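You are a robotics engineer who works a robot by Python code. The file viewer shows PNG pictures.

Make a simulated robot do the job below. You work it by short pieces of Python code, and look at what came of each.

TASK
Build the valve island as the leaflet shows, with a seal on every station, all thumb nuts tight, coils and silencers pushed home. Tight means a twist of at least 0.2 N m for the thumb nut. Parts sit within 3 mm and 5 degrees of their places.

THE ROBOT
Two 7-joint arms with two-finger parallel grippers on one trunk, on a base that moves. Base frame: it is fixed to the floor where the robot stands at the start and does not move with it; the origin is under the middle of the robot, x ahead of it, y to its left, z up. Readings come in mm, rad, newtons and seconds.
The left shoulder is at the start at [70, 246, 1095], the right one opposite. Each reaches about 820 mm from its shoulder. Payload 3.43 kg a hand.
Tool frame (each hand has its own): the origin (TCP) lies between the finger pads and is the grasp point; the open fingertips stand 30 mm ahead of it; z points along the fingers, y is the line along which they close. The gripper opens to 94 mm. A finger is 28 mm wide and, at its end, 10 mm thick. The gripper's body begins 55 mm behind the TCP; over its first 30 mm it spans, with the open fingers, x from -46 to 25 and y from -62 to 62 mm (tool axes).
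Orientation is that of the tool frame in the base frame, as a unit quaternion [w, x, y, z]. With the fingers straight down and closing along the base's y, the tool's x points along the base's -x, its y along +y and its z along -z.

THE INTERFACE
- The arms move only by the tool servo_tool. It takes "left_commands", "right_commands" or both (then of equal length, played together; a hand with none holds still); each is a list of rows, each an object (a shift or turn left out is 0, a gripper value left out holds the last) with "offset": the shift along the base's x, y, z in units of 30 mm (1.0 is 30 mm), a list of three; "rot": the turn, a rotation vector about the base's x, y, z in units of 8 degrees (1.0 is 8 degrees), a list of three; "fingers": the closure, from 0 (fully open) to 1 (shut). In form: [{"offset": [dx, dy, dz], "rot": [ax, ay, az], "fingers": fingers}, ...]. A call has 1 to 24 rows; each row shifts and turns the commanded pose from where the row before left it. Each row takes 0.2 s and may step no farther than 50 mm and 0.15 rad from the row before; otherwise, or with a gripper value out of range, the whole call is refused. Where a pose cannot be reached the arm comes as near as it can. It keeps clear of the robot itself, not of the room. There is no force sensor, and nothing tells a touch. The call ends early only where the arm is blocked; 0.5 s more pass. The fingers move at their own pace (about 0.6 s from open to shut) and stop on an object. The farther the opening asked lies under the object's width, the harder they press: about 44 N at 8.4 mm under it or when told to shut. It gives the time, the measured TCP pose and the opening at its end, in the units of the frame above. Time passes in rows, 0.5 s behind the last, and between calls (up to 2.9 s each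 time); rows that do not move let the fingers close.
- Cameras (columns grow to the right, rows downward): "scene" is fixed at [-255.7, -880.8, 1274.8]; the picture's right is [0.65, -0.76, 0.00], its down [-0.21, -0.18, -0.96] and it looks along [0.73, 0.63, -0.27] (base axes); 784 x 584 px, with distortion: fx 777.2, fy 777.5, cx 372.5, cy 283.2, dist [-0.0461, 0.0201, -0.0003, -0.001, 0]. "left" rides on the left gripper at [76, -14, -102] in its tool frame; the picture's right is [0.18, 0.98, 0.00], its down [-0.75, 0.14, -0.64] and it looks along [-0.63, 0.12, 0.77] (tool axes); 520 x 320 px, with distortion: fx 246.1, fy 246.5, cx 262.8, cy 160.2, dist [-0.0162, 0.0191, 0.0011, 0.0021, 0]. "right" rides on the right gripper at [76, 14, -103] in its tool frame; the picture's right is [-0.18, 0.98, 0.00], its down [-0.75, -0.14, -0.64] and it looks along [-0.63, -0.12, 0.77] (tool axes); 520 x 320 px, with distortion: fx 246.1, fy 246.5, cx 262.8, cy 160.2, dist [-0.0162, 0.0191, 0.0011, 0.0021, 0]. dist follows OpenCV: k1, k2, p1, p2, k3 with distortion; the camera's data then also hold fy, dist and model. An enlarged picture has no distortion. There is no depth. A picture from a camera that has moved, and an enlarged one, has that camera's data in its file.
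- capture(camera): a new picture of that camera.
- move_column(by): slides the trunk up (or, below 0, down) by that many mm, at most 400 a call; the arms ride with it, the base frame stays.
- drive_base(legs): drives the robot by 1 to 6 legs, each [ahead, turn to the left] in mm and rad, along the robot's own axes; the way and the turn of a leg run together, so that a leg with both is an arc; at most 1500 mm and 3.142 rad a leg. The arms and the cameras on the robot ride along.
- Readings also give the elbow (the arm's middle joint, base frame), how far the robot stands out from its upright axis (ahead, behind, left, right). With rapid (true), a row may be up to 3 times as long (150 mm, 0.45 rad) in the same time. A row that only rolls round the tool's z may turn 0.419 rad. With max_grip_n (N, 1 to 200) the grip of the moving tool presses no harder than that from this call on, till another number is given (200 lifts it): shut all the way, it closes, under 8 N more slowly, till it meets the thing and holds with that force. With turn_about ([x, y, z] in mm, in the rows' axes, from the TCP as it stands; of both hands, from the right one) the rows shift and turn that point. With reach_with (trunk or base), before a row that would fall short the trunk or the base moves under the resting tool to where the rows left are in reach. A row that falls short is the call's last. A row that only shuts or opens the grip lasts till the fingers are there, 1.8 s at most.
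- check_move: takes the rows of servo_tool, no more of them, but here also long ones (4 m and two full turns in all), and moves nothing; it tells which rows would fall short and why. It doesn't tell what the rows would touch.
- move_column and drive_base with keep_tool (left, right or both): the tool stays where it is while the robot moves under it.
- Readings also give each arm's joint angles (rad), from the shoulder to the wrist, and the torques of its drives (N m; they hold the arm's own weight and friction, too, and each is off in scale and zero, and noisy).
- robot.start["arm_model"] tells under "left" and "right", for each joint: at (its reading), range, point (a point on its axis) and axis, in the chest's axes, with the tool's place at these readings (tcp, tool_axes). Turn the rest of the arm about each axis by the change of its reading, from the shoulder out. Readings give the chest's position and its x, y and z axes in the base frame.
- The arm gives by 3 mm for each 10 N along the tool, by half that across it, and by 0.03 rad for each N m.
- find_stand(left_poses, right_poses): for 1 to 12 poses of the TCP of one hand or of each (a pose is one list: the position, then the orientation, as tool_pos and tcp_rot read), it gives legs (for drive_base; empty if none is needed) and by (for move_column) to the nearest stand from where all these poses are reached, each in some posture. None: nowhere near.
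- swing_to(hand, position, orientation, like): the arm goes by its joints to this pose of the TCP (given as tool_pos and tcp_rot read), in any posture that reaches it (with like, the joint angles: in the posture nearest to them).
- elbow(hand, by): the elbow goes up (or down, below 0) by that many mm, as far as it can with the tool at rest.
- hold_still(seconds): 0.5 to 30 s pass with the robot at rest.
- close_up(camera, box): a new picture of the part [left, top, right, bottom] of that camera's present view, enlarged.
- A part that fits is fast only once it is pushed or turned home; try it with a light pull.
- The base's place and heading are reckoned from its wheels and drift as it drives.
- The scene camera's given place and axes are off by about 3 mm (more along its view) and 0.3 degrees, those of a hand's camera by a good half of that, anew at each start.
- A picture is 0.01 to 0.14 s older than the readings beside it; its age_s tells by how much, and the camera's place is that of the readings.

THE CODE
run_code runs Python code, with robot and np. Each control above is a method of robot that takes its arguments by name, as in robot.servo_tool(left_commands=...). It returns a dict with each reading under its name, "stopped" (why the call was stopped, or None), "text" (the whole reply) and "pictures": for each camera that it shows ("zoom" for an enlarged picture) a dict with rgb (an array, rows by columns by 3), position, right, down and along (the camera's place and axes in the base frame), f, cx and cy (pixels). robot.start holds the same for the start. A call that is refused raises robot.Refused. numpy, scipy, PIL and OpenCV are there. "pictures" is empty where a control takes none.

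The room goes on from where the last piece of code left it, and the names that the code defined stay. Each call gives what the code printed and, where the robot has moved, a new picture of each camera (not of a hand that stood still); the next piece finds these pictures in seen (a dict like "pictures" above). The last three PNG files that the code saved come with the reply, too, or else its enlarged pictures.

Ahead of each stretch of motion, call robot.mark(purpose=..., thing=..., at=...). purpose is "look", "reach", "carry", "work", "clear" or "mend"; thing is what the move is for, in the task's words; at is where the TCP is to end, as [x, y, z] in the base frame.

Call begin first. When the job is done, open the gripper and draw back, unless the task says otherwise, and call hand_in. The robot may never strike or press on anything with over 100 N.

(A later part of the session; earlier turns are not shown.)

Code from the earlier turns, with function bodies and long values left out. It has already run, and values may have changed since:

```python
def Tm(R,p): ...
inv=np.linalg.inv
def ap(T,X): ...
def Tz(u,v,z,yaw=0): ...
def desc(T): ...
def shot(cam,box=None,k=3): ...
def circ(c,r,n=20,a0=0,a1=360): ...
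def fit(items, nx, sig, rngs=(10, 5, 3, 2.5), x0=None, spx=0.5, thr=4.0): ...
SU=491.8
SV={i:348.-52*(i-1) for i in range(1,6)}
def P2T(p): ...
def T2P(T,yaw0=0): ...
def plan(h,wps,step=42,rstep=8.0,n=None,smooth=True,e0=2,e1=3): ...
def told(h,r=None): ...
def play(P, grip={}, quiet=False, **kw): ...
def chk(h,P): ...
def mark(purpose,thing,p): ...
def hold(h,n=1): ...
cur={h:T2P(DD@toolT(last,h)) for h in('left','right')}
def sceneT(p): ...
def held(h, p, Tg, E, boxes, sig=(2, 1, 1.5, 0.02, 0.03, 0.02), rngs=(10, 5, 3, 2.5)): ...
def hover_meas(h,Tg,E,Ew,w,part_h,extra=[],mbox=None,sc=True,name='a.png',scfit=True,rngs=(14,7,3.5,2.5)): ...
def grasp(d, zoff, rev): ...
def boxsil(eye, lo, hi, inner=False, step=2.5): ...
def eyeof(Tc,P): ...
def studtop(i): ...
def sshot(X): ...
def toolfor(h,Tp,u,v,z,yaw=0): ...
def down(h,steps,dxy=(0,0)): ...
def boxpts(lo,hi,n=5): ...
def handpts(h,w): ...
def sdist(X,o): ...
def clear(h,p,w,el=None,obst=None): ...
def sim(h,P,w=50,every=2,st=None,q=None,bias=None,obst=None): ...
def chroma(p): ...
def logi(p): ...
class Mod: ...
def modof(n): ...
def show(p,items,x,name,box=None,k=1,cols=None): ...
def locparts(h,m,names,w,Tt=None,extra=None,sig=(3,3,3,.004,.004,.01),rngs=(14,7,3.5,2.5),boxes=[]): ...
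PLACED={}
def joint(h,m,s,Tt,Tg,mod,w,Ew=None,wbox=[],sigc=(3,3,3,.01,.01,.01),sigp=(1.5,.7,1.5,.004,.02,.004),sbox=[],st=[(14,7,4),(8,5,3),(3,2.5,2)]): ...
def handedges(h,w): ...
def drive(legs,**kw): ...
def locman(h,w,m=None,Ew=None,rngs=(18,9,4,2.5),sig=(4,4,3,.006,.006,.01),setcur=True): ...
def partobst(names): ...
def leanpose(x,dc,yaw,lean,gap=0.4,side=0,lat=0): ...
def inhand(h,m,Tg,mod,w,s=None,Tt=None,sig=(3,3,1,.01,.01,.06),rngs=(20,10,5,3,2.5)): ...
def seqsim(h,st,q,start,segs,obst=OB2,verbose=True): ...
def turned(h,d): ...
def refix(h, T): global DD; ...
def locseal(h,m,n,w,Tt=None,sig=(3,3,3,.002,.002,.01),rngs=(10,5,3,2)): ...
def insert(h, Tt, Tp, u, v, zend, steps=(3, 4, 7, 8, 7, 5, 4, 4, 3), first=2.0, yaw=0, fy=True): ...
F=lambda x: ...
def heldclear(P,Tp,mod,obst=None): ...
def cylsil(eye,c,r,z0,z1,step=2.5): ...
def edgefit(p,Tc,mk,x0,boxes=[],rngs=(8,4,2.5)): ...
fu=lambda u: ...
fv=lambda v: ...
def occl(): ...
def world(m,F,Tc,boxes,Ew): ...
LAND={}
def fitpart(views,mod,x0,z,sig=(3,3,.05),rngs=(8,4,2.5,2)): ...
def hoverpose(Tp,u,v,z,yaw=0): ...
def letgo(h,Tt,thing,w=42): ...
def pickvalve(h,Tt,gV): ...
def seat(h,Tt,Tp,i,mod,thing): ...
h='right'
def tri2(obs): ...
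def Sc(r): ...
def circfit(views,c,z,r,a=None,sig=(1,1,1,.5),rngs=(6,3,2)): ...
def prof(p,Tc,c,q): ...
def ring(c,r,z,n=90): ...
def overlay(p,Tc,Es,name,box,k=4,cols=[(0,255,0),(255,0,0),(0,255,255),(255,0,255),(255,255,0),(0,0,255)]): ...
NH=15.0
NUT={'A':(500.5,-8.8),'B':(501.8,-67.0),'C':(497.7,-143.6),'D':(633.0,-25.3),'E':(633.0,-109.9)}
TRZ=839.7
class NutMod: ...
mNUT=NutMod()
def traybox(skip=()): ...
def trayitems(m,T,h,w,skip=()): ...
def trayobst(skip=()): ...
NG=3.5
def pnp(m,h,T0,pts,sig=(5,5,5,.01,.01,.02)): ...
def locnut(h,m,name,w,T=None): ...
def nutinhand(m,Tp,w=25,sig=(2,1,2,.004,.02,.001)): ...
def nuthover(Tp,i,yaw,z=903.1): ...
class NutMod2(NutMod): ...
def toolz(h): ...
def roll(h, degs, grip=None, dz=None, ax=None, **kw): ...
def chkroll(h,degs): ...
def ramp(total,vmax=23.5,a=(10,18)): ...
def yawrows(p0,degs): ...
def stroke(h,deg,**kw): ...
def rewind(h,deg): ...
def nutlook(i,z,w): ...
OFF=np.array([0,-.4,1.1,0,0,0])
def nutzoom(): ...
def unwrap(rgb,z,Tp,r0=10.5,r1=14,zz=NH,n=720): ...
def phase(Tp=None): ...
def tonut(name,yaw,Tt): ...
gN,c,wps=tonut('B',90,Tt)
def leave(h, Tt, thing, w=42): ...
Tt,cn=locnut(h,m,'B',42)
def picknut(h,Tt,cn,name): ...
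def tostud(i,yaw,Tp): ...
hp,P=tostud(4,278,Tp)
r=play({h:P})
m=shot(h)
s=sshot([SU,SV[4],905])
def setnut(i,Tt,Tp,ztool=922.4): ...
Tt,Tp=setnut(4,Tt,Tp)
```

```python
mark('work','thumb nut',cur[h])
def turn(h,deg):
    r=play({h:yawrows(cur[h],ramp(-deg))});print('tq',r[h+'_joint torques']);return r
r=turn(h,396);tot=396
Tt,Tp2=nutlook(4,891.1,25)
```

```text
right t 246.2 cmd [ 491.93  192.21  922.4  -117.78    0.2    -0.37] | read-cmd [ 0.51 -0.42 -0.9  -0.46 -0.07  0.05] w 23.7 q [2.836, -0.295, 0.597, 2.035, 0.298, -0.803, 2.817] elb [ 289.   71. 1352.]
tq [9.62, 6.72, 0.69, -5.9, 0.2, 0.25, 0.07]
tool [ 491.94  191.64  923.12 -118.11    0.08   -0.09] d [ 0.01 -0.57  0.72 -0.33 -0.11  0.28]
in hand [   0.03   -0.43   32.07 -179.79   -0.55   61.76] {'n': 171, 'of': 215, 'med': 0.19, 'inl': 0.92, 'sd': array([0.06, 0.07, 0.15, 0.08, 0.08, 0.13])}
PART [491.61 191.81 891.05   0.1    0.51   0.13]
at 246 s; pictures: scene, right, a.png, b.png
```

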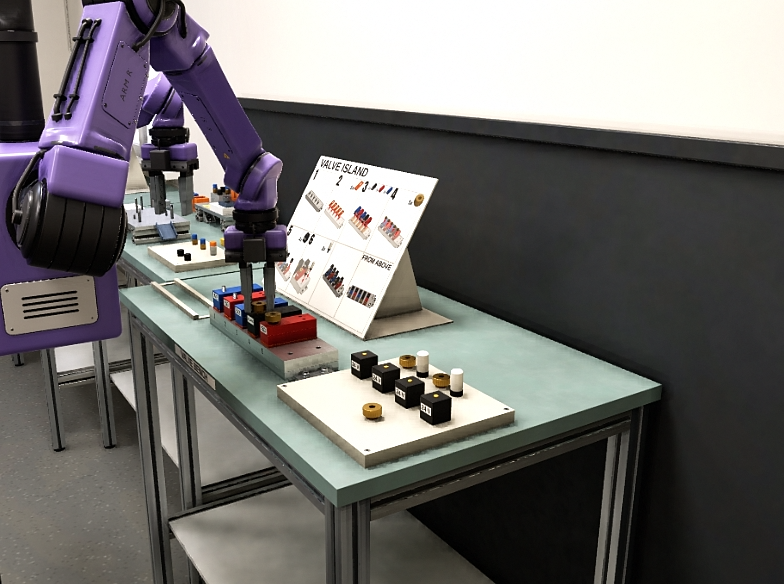

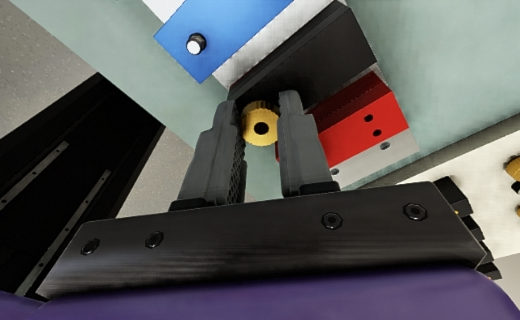

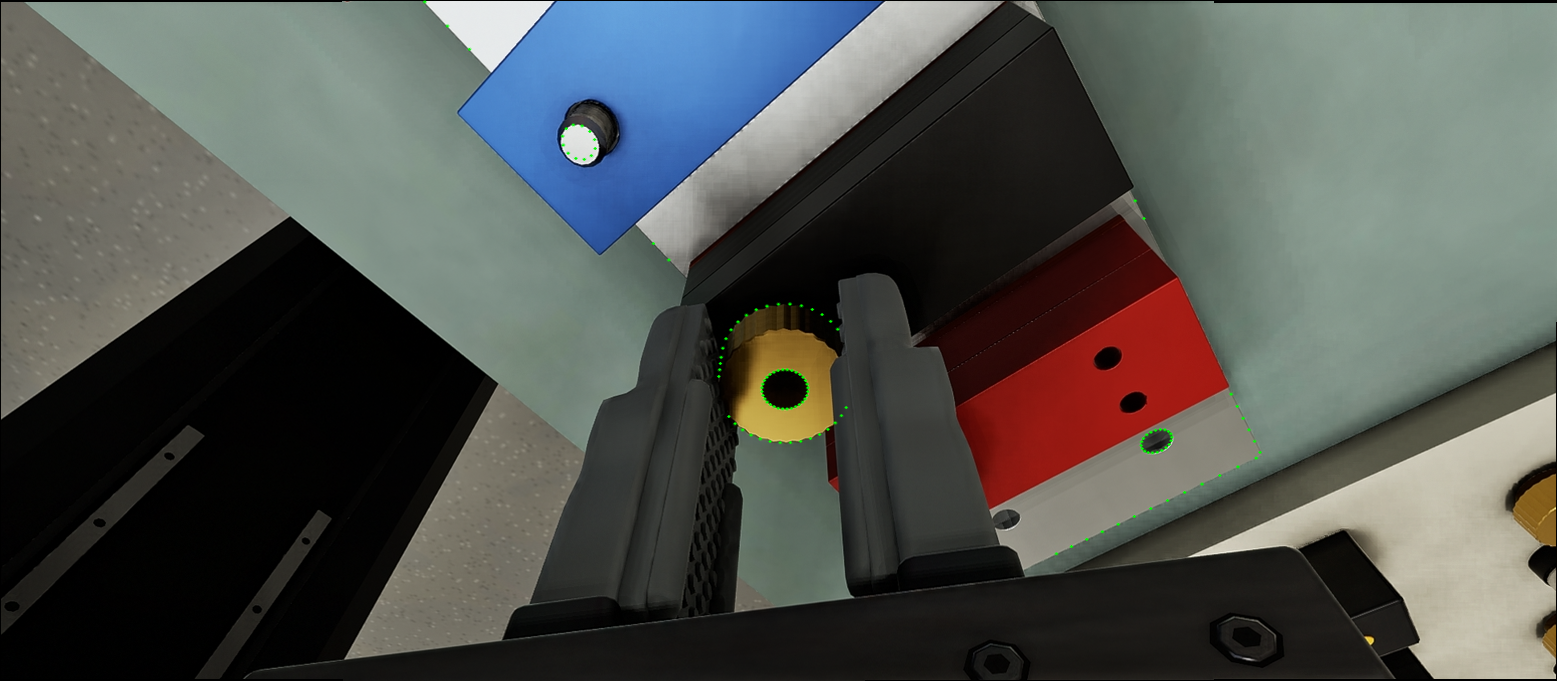

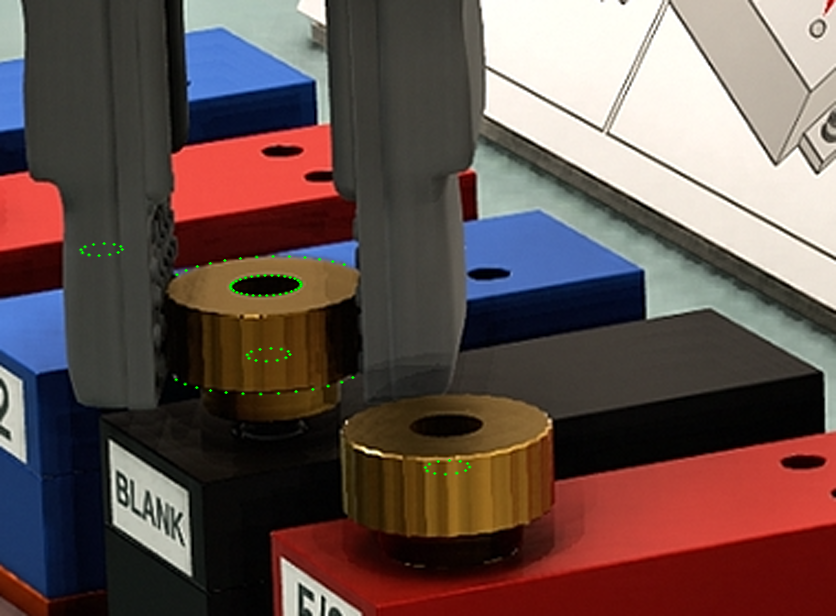

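```python
for d in (396,396,360):
    r=rewind(h,396);assert not r['stopped']
    r=stroke(h,d);tot+=d;assert not r['stopped'] and 22<r[h+'_grip_width']<25
    if r[h+'_joint torques'][6]>0.2: break
print(tot)
Tt,Tp2=nutlook(4,887.4,25)
```

```text
right t 251.0 cmd [491.93 192.21 922.4  278.22   0.2   -0.37] | read-cmd [ 0.16  1.04 -2.9  -0.21 -0.14  0.12] w 35.7 q [1.587, 0.463, 1.595, 2.04, -0.918, -1.943, -2.683] elb [ 450. -143. 1104.]
tq [14.66, -0.2, 9.14, -0.99, 0.07, 0.12, -0.02]
right t 255.9 cmd [ 491.93  192.21  922.4  -117.78    0.2    -0.37] | read-cmd [ 1.29  0.45 -2.4  -0.35 -0.05  0.31] w 23.7 q [2.829, -0.297, 0.597, 2.033, 0.293, -0.799, 2.819] elb [ 296.   69. 1354.]
tq [11.0, 8.23, 0.52, -7.51, -0.05, 0.25, 0.04]
right t 260.8 cmd [491.93 192.21 922.4  278.22   0.2   -0.37] | read-cmd [ 0.77  1.44 -0.3  -0.29 -0.06  0.03] w 36.3 q [1.587, 0.461, 1.597, 2.039, -0.915, -1.946, -2.681] elb [ 449. -140. 1102.]
tq [14.98, 0.34, 9.21, -0.92, 0.07, 0.18, 0.07]
right t 266.4 cmd [ 491.93  192.21  922.4  -117.78    0.2    -0.37] | read-cmd [ 0.11 -1.17 -1.6  -0.2  -0.11  0.16] w 23.2 q [2.817, -0.279, 0.604, 2.037, 0.257, -0.792, 2.841] elb [ 298.   66. 1353.]
tq [12.31, 8.93, 1.67, -7.09, 0.2, 0.17, 0.01]
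right t 271.8 cmd [491.93 192.21 922.4  278.22   0.2   -0.37] | read-cmd [ 0.51  0.94 -0.3  -0.62  0.01 -0.06] w 36.2 q [1.574, 0.459, 1.609, 2.039, -0.916, -1.963, -2.667] elb [ 450. -141. 1100.]
tq [14.05, -0.37, 9.13, -1.08, -0.12, 0.21, -0.05]
right t 276.3 cmd [491.93 192.21 922.4  -81.78   0.2   -0.37] | read-cmd [-1.43  0.45 -2.5   0.36 -0.05  0.19] w 23.1 q [2.726, -0.157, 0.658, 2.037, -0.007, -0.805, 2.419] elb [ 322.   29. 1348.]
tq [12.79, 7.48, 2.27, -8.28, 0.41, 0.88, 0.43]
1548
tool [492.06 192.4  921.16 -80.87   0.04  -0.05] d [ 0.13  0.19 -1.24  0.92 -0.15  0.32]
in hand [ -0.39  -0.45  33.93 179.79  -0.39  98.58] {'n': 117, 'of': 169, 'med': 0.14, 'inl': 0.91, 'sd': array([0.09, 0.08, 0.15, 0.06, 0.1 , 0.13])}
PART [491.72 191.93 887.22  -0.25   0.33   0.55]
at 276 s; pictures: scene, right, a.png, b.png
```

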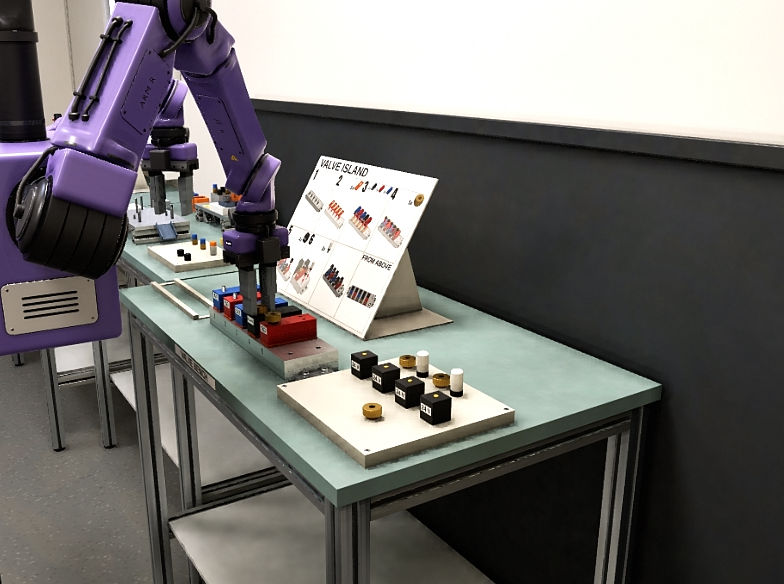

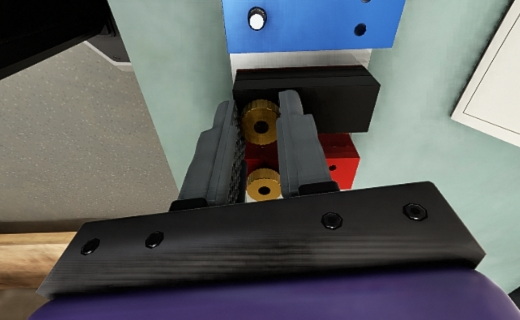

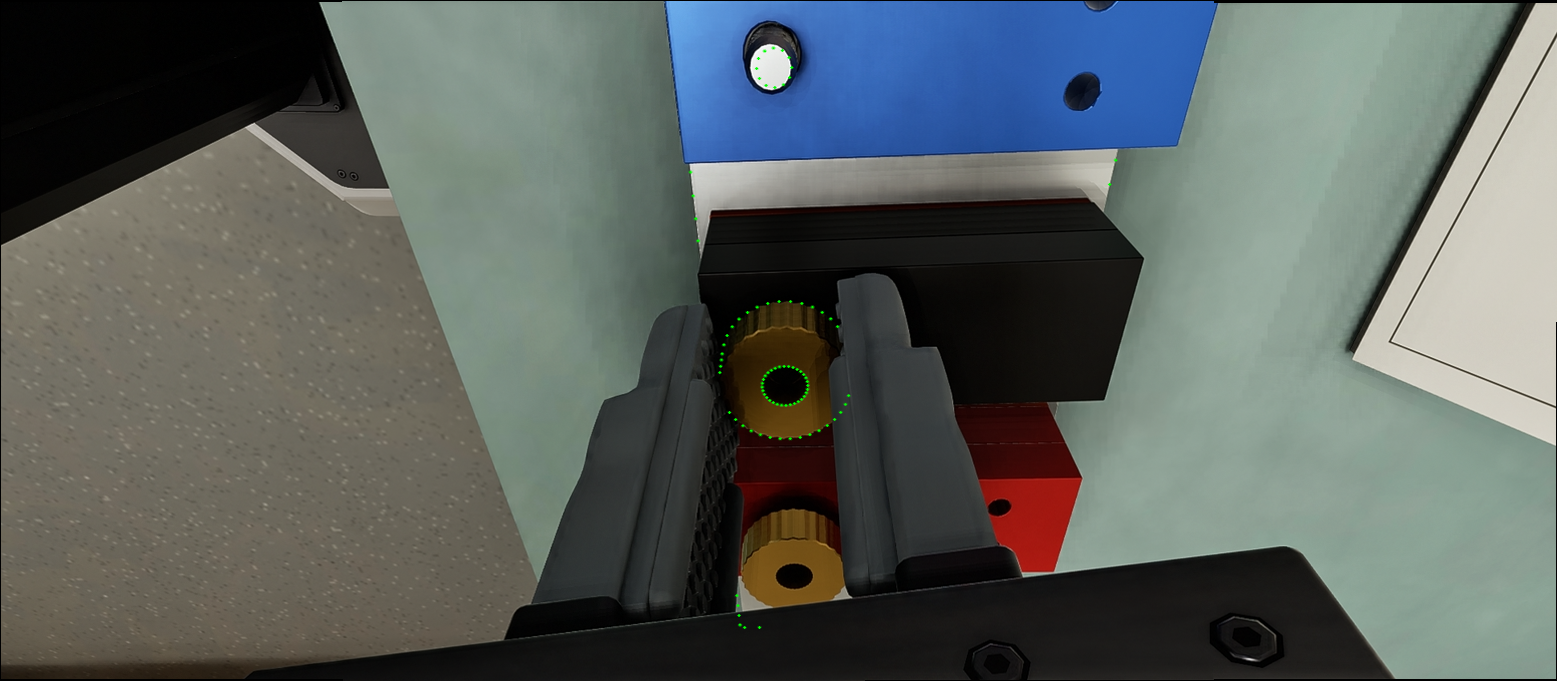

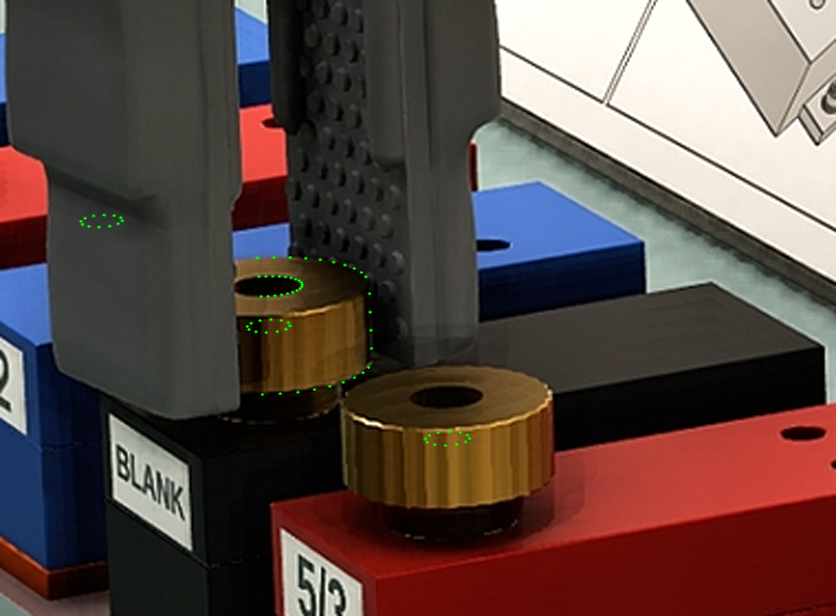

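```python
PLACED['n4']=(mNUT,Tz(SU,SV[4],887.3))
gN,c,wps=tonut('C',98,Tt)
sv=cur[h].copy();cur[h]=c.copy();P=plan(h,wps,rstep=8.4);sim(h,np.r_[P,[gN]],42,every=4,obst=trayobst('C'));chk(h,P);cur[h]=sv
leave(h,Tt,'thumb nut')
P=plan(h,wps,rstep=8.4);print(len(P))
mark('reach','thumb nut',gN)
r=play({h:P})
m=shot(h);Tt,cn=locnut(h,m,'C',42)
```

```text
0 [492. 192. 938. -77.   0.  -0.] [ 2.75 -0.12  0.67  2.03  0.01 -0.87  2.35] 0.0 elb [ 312.   21. 1355.] [(6.8, 'fingers', 'studs'), (20.5, 'fingers', 'valves')]
4 [493. 151. 954. -43.   0.  -0.] [ 2.82 -0.02  0.6   2.11 -0.   -0.89  1.7 ] 0.0 elb [ 297.   -8. 1366.] [(21.2, 'fingers', 'studs'), (36.2, 'fingers', 'valves')]
8 [494.  69. 955. -10.   0.  -0.] [ 2.89  0.1   0.4   2.23 -0.05 -0.86  0.93] 0.0 elb [ 278.  -47. 1374.] [(33.0, 'fingers', 'studs')]
12 [495.  -9. 954.  23.   0.   0.] [ 2.95  0.21  0.17  2.28 -0.13 -0.86  0.18] 0.0 elb [ 262.  -85. 1373.] []
16 [497. -89. 943.  56.   0.   0.] [ 2.95  0.78  0.11  2.26 -0.67 -1.19 -0.06] 0.0 elb [ 241. -232. 1297.] []
20 [ 498. -138.  916.   90.    0.    0.] [ 2.95  1.27  0.11  2.21 -0.91 -1.58 -0.48] 0.0 elb [ 216. -304. 1182.] [(23.9, 'fingers', 'c3'), (34.9, 'fingers', 'c4')]
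23 [ 498. -144.  873.   98.    0.    0.] [ 2.81  1.3   0.12  2.2  -1.05 -1.48 -0.65] 0.0 elb [ 223. -307. 1168.] [(3.2, 'fingers', 'tray'), (14.3, 'fingers', 'c3'), (27.8, 'fingers', 'c4'), (38.0, 'fingers', 'c2')]
right 23 every row is in reach
23
right t 282.2 cmd [ 497.7 -143.6  894.2   98.     0.     0. ] | read-cmd [-0.21  1.21 -1.   -0.47  0.19 -0.59] w 42.0 q [2.637, 1.461, 0.428, 2.196, -0.991, -1.754, -0.531] elb [ 214. -313. 1121.]
tool [ 495.49 -142.06  894.24   97.19    0.39   -0.13] d [-2.21  1.54  0.04 -0.81  0.39 -0.13] {'n': 200, 'of': 268, 'med': 0.49, 'inl': 0.73, 'sd': array([0.06, 0.03, 0.08, 0.  , 0.  , 0.  ])}
nut [ 497.76 -143.63] [ 0.06 -0.03] {'n': 73, 'of': 74, 'med': 0.25, 'inl': 0.88, 'sd': array([0.02, 0.02])}
at 282 s; pictures: scene, right, a.png
```

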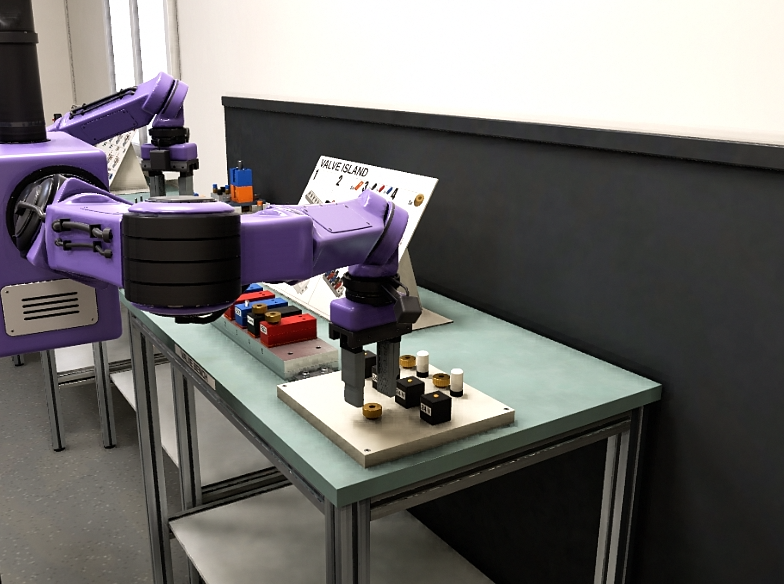

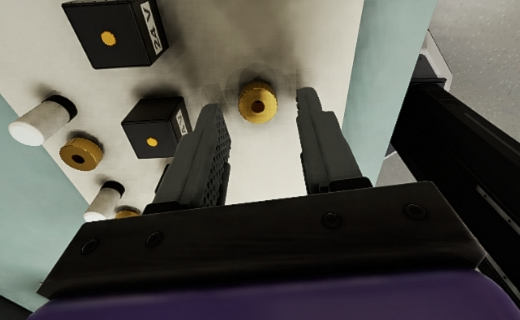

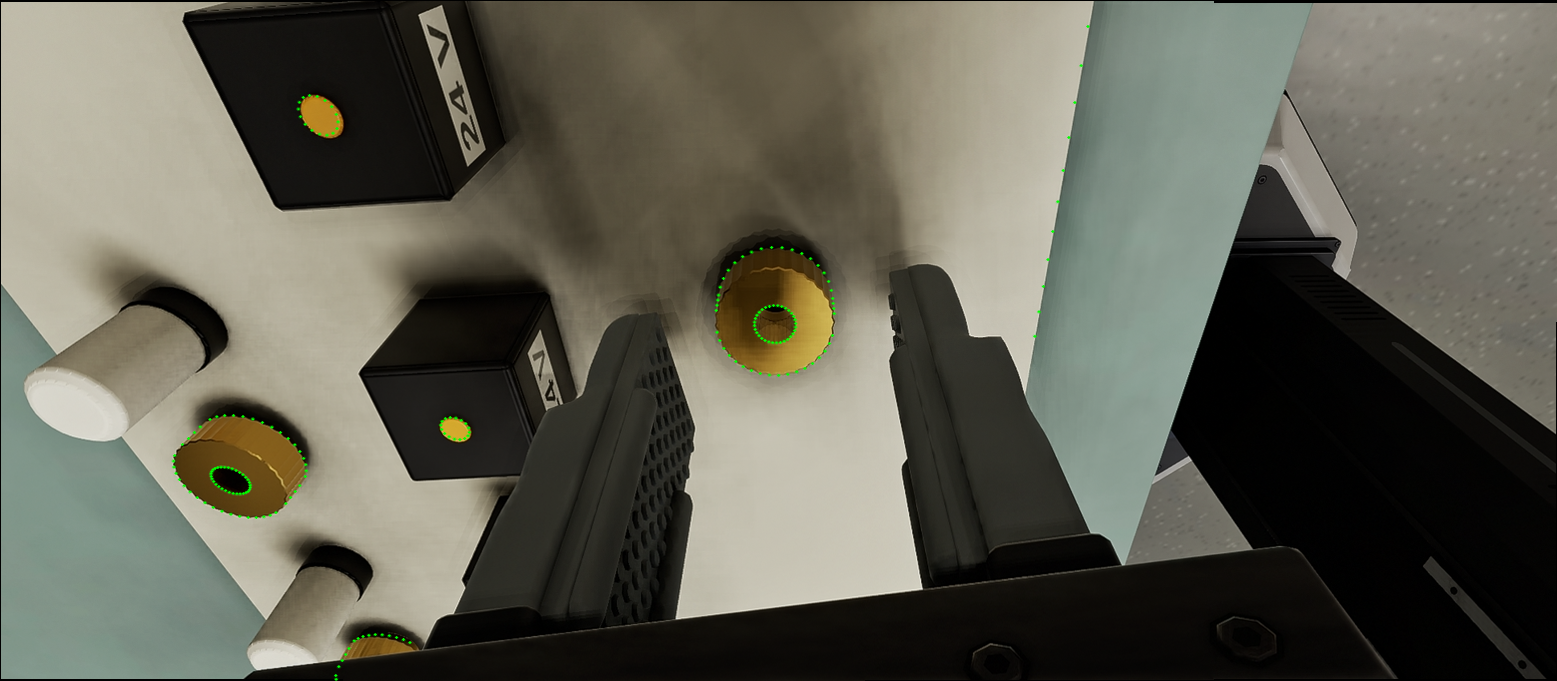

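```python
mC1=m;TtC1=Tt.copy()
def nutcarry(name,i,yaw,Tt,cn):
    g=picknut(h,Tt,cn,name)
    m=shot(h);Tp=nutinhand(m,Tm(np.diag([-1.,1,-1]),[0,-.3,33.5]),sig=(1.5,.5,.7,.002,.005,.001));Tp=Tm(np.diag([-1.,1,-1]),Tp[:3,3])
    assert abs(Tp[0,3])<2.5
    hp,P=tostud(i,yaw,Tp);print(len(P));sim(h,P,25,every=5,obst=trayobst());chk(h,P)
    mark('carry','thumb nut',hp-[0,0,12,0,0,0])
    r=play({h:P});print(r[h+'_joint torques'])
    m=shot(h);s=sshot([SU,SV[i],905])
    return joint(h,m,s,P2T(told(h)+OFF),Tp,mNUT,25,sigp=(.7,.5,1,.004,.01,.001))
Tt,Tp=nutcarry('C',3,282,Tt,cn)
```

```text
right t 284.0 cmd [ 497.83 -143.77  873.2    97.19    0.39   -0.13] | read-cmd [ 1.37 -0.08 -0.5   0.5  -0.35 -0.28] w 23.2 q [2.583, 1.442, 0.41, 2.182, -1.058, -1.665, -0.574] elb [ 220. -313. 1123.]
in hand [  -0.18   -0.36   33.76  179.98   -0.19 -180.  ] {'n': 58, 'of': 60, 'med': 0.32, 'inl': 0.78, 'sd': array([0.14, 0.05, 0.23, 0.  , 0.  , 0.  ])}
24
0 [ 498. -144.  894.  100.    0.   -0.] [ 2.64  1.49  0.43  2.2  -1.   -1.77 -0.58] 0.0 elb [ 211. -315. 1117.] [(23.6, 'fingers', 'tray'), (26.8, 'fingers', 'c3'), (35.9, 'fingers', 'c4')]
5 [497. -87. 946. 142.   0.  -0.] [ 2.64  1.27  0.56  2.25 -0.81 -1.73 -1.16] 0.0 elb [ 241. -301. 1175.] []
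10 [495.  33. 955. 183.   0.  -0.] [ 2.44  0.85  0.82  2.26 -0.73 -1.47 -1.69] 0.0 elb [ 321. -236. 1243.] []
15 [494. 140. 955. 224.   0.   0.] [ 2.31  0.51  1.02  2.13 -0.68 -1.37 -2.23] 0.0 elb [ 383. -154. 1265.] [(21.5, 'fingers', 'studs'), (36.5, 'fingers', 'valves')]
20 [492. 228. 952. 265.   0.   0.] [ 2.22  0.23  1.14  1.94 -0.64 -1.36 -2.84] 0.0 elb [ 417.  -76. 1263.] [(18.6, 'fingers', 'studs'), (33.6, 'fingers', 'valves')]
23 [492. 244. 937. 282.   0.   0.] [ 2.03  0.23  1.27  1.9  -0.76 -1.5  -2.98] 0.0 elb [ 443.  -75. 1217.] [(3.9, 'fingers', 'studs'), (18.9, 'fingers', 'valves')]
right 24 every row is in reach
right t 289.4 cmd [492.11 244.25 936.86 282.     0.     0.  ] | read-cmd [ 2.67 -0.89  0.14  0.8  -0.33 -0.15] w 23.2 q [1.881, 0.267, 1.384, 1.897, -0.82, -1.649, -2.902] elb [ 452.  -87. 1182.]
[14.63, 2.13, 9.29, -3.09, 0.01, 0.13, -0.02]
tool [495.08 242.96 937.97 282.57  -0.3    0.04] d [ 2.97 -1.28  1.11  0.57 -0.3   0.04]
in hand [ -0.64  -0.32  34.07 179.93   0.53 180.  ] {'n': 113, 'of': 161, 'med': 0.21, 'inl': 0.85, 'sd': array([0.16, 0.1 , 0.16, 0.11, 0.05, 0.15])}
PART [494.85 242.43 903.9   -0.11  -0.24 -77.43]
at 289 s; pictures: scene, right, a.png, b.png
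```

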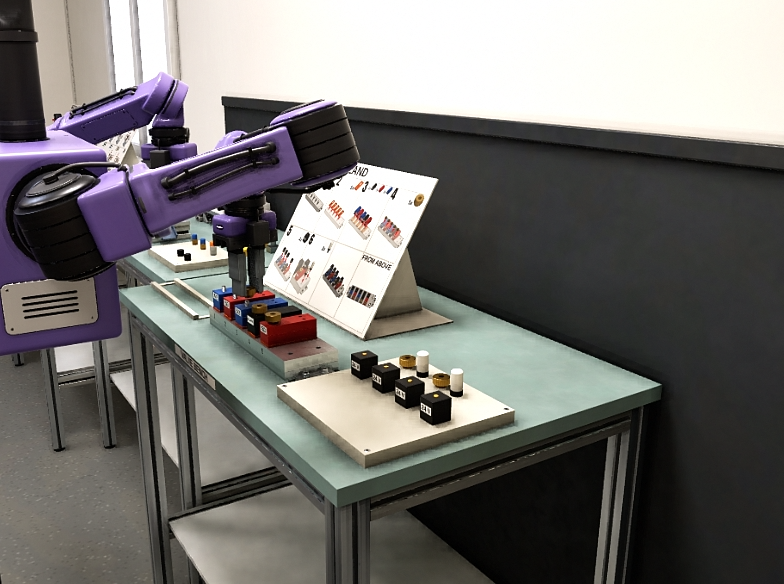

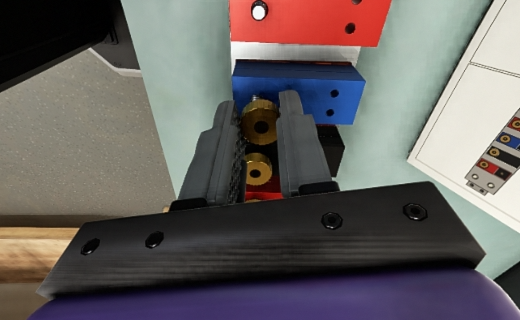

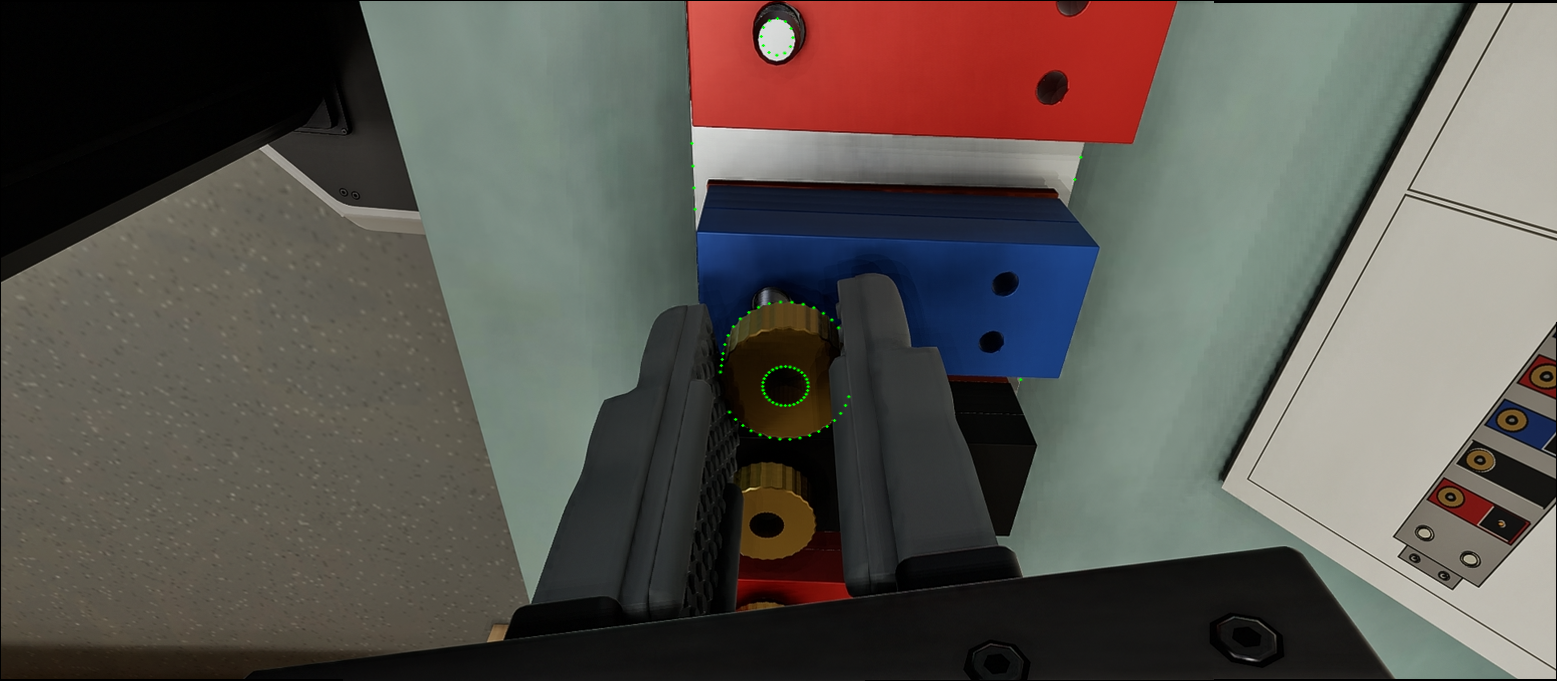

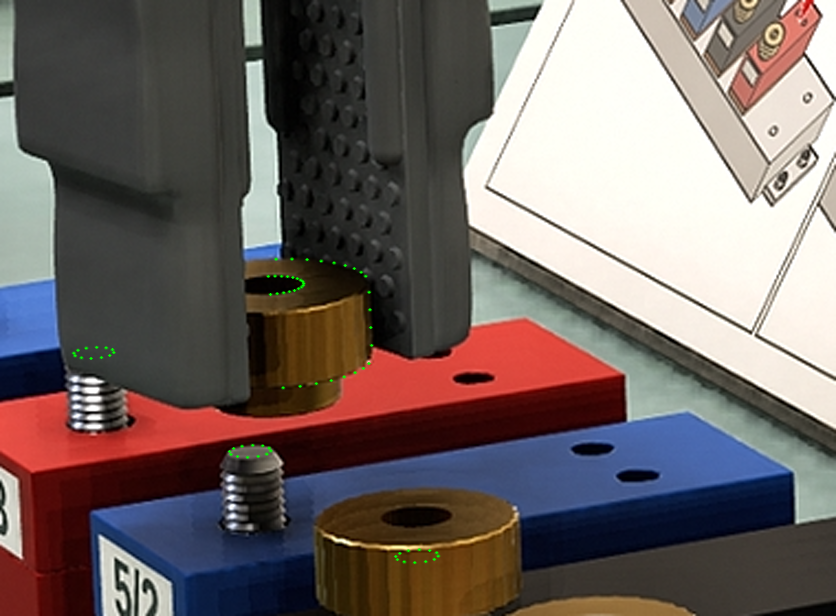

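```python
print({k:(desc(v[0])[:3],v[1].shape) for k,v in LAND.items()})
for i in (4,5): LAND['n%d'%i]=(Tz(SU-.1,SV[i]-.15,887.3),circ([0,0,NH],4.28,24))
Tt,Tp=joint(h,shot(h),sshot([SU,SV[3],905]),Tt,Tp,mNUT,25,sigp=(.7,.5,1,.004,.01,.001))
Tt,Tp=setnut(3,Tt,Tp,923.6)
chkroll(h,[23]*17);chkroll(h,[23.5]*17);chkroll(h,[23.5]*17+[10])
```

```text
{}
tool [495.18 243.26 938.06 283.09  -0.41  -0.01] d [ 3.07 -0.99  1.2   1.09 -0.41 -0.01]
in hand [ -0.8   -0.36  34.23 179.86   0.77 180.  ] {'n': 130, 'of': 209, 'med': 0.25, 'inl': 0.83, 'sd': array([0.08, 0.08, 0.16, 0.11, 0.05, 0.14])}
PART [494.97 242.64 903.82  -0.12  -0.36 -76.91]
right t 290.9 cmd [492.01 244.62 923.6  283.09  -0.41  -0.01] | read-cmd [-0.32  0.62  2.8  -0.46  0.33  0.1 ] w 23.2 q [1.859, 0.262, 1.381, 1.902, -0.846, -1.644, -2.89] elb [ 459.  -84. 1173.]
[12.89, 1.0, 7.37, -2.08, -0.2, 0.52, 0.04]
tool [492.37 243.91 923.48 283.62  -0.36  -0.63] d [ 0.36 -0.7  -0.12  0.53  0.04 -0.62]
in hand [ -0.37  -0.39  33.72 179.78   0.6  180.  ] {'n': 114, 'of': 191, 'med': 0.39, 'inl': 0.79, 'sd': array([0.08, 0.1 , 0.18, 0.11, 0.05, 0.16])}
PART [492.39 243.76 889.76   0.41  -0.24 -76.39]
every row is in reach
right hand would fall short: row 17 (row 17: the arm would meet the robot's body; short by 0.0 mm and 0.052 rad; another posture of the arm reaches the last pose; with reach_with the robot looks for a place from which the rows are in reach)
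right hand would fall short: row 17, 18 (row 17: the arm would meet the robot's body; short by 0.0 mm and 0.052 rad; another posture of the arm reaches the last pose; with reach_with the robot looks for a place from which the rows are in reach)
at 291 s; pictures: scene, right, a.png, b.png
```

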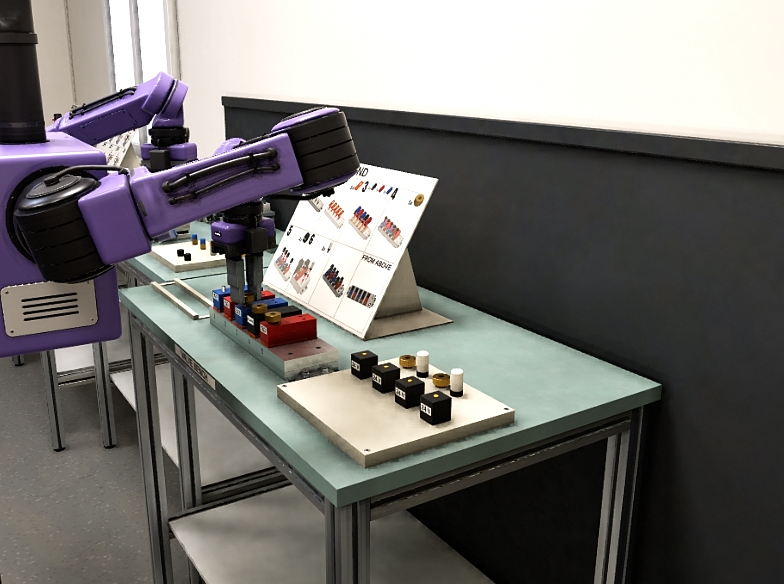

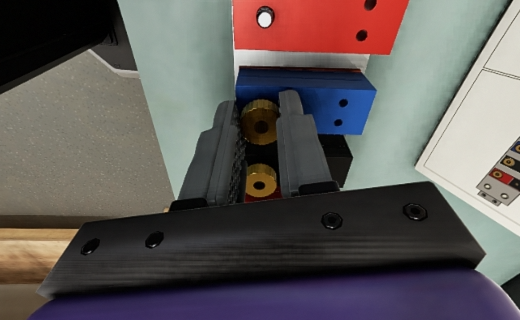

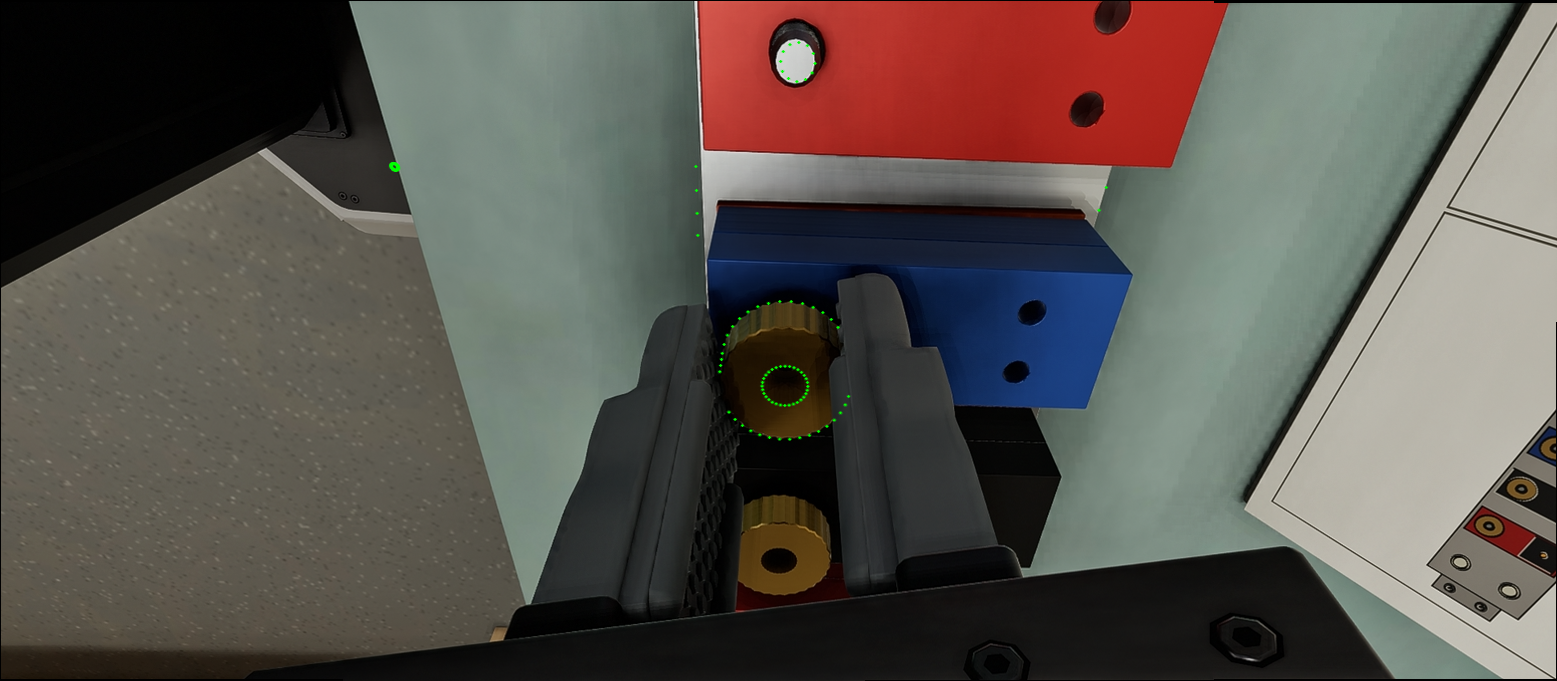

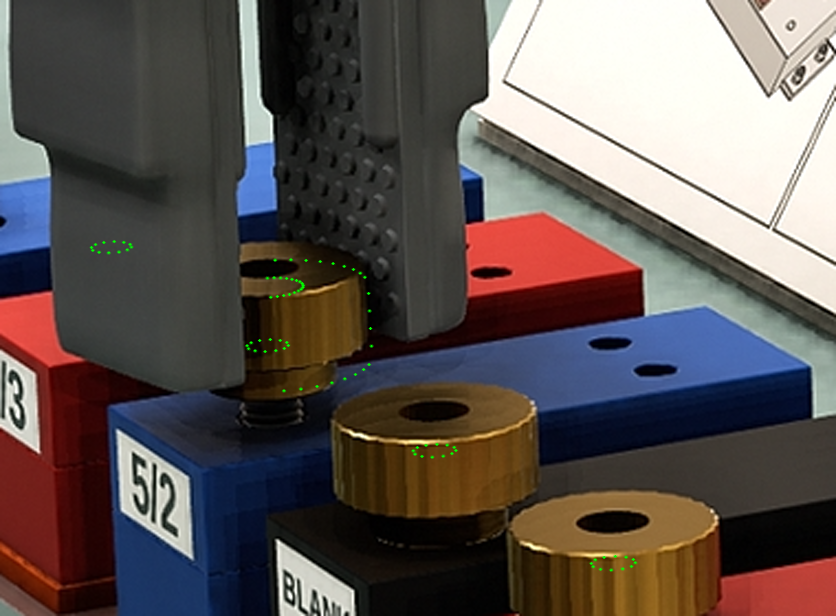

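```python
for i in (4,5): LAND['n%d'%i]=(Tz(SU-.1,SV[i]-.15,887.3),circ([SU-.1,SV[i]-.15,887.3+NH],4.28,24))
OFF=np.array([0,-.6,.5,0,0,0])
Tt,Tp2=nutlook(3,892.5,25)
assert abs((Tt@Tp2)[2,3]-892.5)<.4
mark('work','thumb nut',cur[h])
r=turn(h,383);tot=383
Tt,Tp2=nutlook(3,891.15,25)
```

```text
tool [491.98 243.93 926.37 282.58  -0.4    0.05] d [-0.04 -0.69  2.76 -0.51  0.    0.06]
in hand [ -0.51  -0.45  33.97 179.42  -0.37 102.64] {'n': 134, 'of': 163, 'med': 0.19, 'inl': 0.9, 'sd': array([0.07, 0.06, 0.14, 0.07, 0.11, 0.12])}
PART [491.57 243.56 892.39  -0.2    0.5   -0.06]
right t 295.1 cmd [492.01 244.62 923.6  -99.91  -0.41  -0.01] | read-cmd [ 0.27  0.06 -0.1  -0.32  0.11 -0.16] w 23.2 q [2.723, -0.281, 0.723, 1.906, 0.112, -0.866, 2.786] elb [ 316.   67. 1340.]
tq [9.5, 6.51, 2.78, -5.37, 0.55, 0.54, 0.06]
tool [492.04 243.78 922.12 -99.07  -0.53  -0.72] d [ 0.03 -0.84 -1.48  0.84 -0.12 -0.7 ]
in hand [ -0.32  -0.31  33.63 179.47  -0.37  79.77] {'n': 99, 'of': 168, 'med': 0.32, 'inl': 0.87, 'sd': array([0.09, 0.1 , 0.2 , 0.1 , 0.12, 0.18])}
PART [492.15 243.75 888.49  -0.14  -0.43   1.16]
at 295 s; pictures: scene, right, a.png, b.png
```

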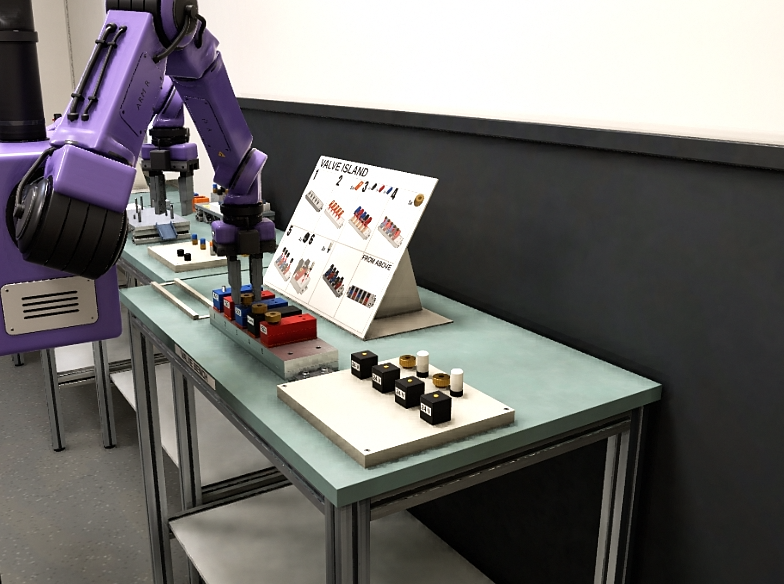

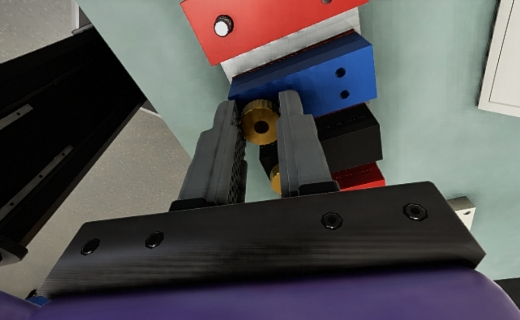

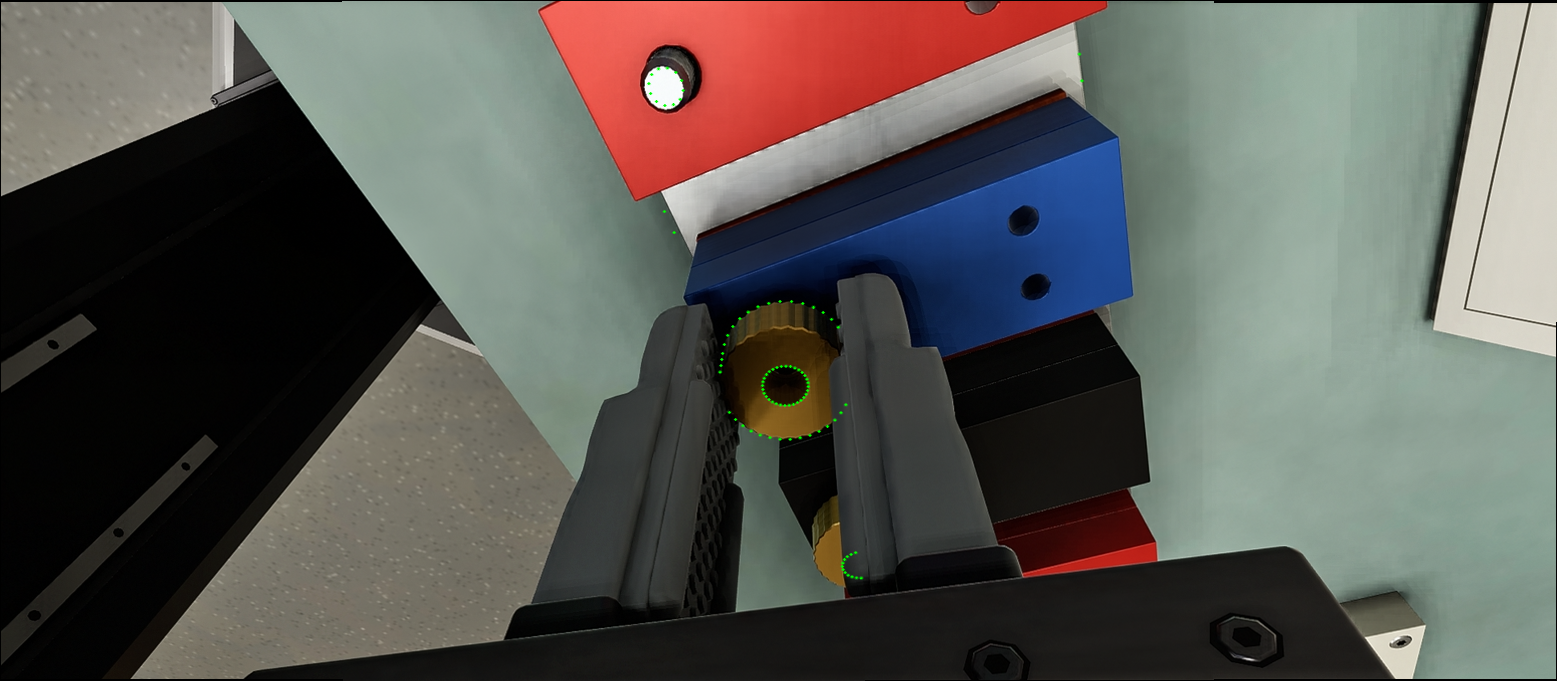

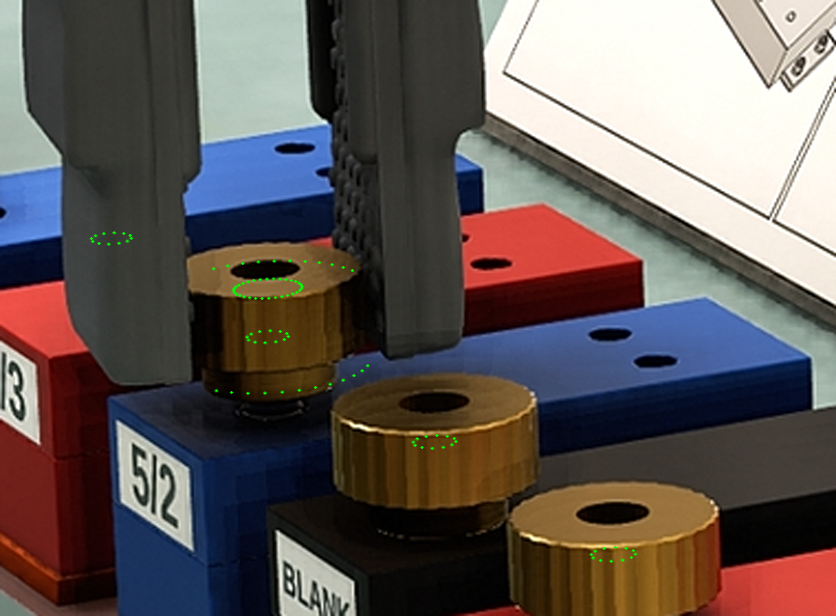

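```python
def nutz(i,z0):
    s=sshot([SU,SV[i],900]);Ts=sceneT(s);e=Ts[:3,3];n=np.r_[np.array([SU,SV[i]])-e[:2]];n/=np.linalg.norm(n);best=None
    for dz in (-1.5,0,1.5):
        it=[(s,lambda x: inv(Ts)@Tz(SU-.1+x[0]*n[1],SV[i]-.2-x[0]*n[0],z0+dz+NH+x[1]),circ([0,0,0],4.28,40))]
        x,inf=fit(it,2,np.array([.5,2.]),(7,4,2.5));sc=inf['n']*inf['inl']
        if best is None or sc>best[0]: best=(sc,z0+dz+x[1],x[0],inf,it,x)
    show(s,best[4],best[5],'b.png');print('nut',i,'foot z',round(best[1],2),'side',round(best[2],2),best[3]['n'],best[3]['inl']);return best[1]
for i,z0 in ((5,887.4),(4,887.4),(3,891)): nutz(i,z0)
```

```text
nut 5 foot z 887.27 side 0.12 40 1.0
nut 4 foot z 887.28 side 0.03 40 1.0
nut 3 foot z 891.01 side 0.1 40 1.0
at 295 s; pictures: b.png
```

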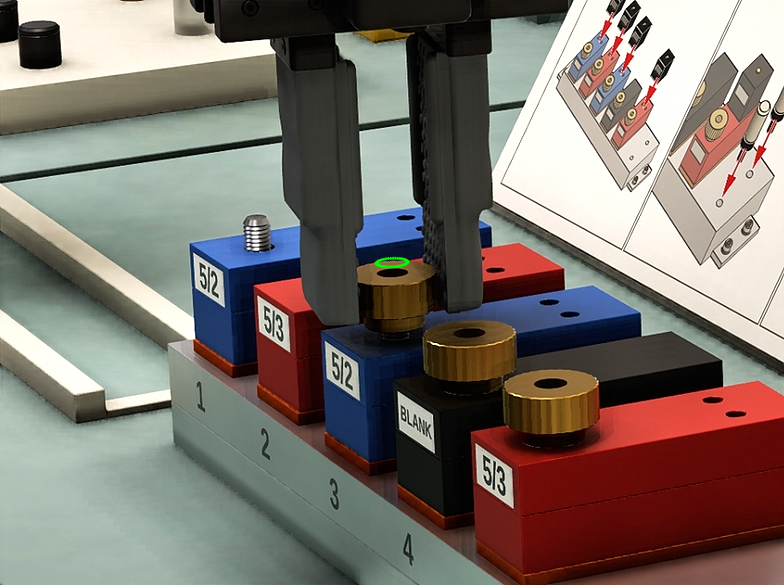

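```python
def rewind(h,deg,dz=0):
    if dz:
        p1=cur[h]+[0,0,dz,8,0,0];P=np.r_[[cur[h]],[p1],yawrows(p1,np.r_[ramp(deg+2)[1:]])]
    else: P=np.r_[[cur[h]],yawrows(cur[h],ramp(deg))]
    r=play({h:P},grip={h:{0:36}});print('tq',r[h+'_joint torques']);return r
chkroll(h,[-23.]*17)
for k,d in enumerate((391,391,386)):
    r=rewind(h,391,-1.3 if k==0 else 0);assert not r['stopped']
    r=stroke(h,d);tot+=d;assert not r['stopped'] and 22<r[h+'_grip_width']<25
    if r[h+'_joint torques'][6]>0.2: break
print(tot);nutz(3,887.4)
```

```text
every row is in reach
right t 299.9 cmd [492.01 244.62 922.3  291.09  -0.41  -0.01] | read-cmd [-1.18  0.35 -1.4  -0.59  0.17 -0.07] w 36.2 q [1.417, 0.269, 1.728, 1.908, -0.934, -2.136, -2.756] elb [ 465.  -87. 1065.]
tq [14.85, -1.18, 9.06, -0.01, 0.06, 0.13, -0.07]
right t 305.0 cmd [492.01 244.62 922.3  -99.91  -0.41  -0.01] | read-cmd [-1.07 -0.35 -2.6  -0.83  0.05 -0.07] w 23.4 q [2.717, -0.283, 0.723, 1.913, 0.103, -0.848, 2.789] elb [ 322.   68. 1337.]
tq [12.24, 8.86, 2.37, -6.87, 0.43, 0.02, 0.07]
right t 309.8 cmd [492.01 244.62 922.3  291.09  -0.41  -0.01] | read-cmd [-0.9   0.12  0.6  -0.51  0.09 -0.16] w 36.3 q [1.395, 0.271, 1.74, 1.909, -0.944, -2.154, -2.749] elb [ 463.  -88. 1061.]
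tq [14.7, -1.26, 9.57, 0.45, 0.07, 0.09, 0.0]
right t 314.6 cmd [492.01 244.62 922.3  -99.91  -0.41  -0.01] | read-cmd [-0.1  -1.1  -2.1  -0.58  0.15 -0.01] w 23.1 q [2.686, -0.265, 0.731, 1.911, 0.042, -0.841, 2.827] elb [ 325.   62. 1339.]
tq [12.02, 8.38, 3.58, -6.91, 0.36, 0.25, 0.07]
right t 319.4 cmd [492.01 244.62 922.3  291.09  -0.41  -0.01] | read-cmd [ 0.09 -1.04 -1.2  -0.59  0.08  0.  ] w 36.2 q [1.41, 0.269, 1.731, 1.908, -0.935, -2.143, -2.752] elb [ 463.  -85. 1058.]
tq [14.46, -1.34, 9.35, 0.03, -0.03, 0.19, -0.02]
right t 324.6 cmd [492.01 244.62 922.3  -94.91  -0.41  -0.01] | read-cmd [ 0.39  1.04 -2.4  -0.33 -0.01  0.01] w 23.1 q [2.665, -0.246, 0.742, 1.908, 0.0, -0.85, 2.77] elb [ 333.   61. 1339.]
tq [12.51, 8.65, 2.14, -6.48, 0.23, 0.21, 0.32]
1551
nut 3 foot z 887.21 side 0.11 40 1.0
at 325 s; pictures: scene, right, b.png
```

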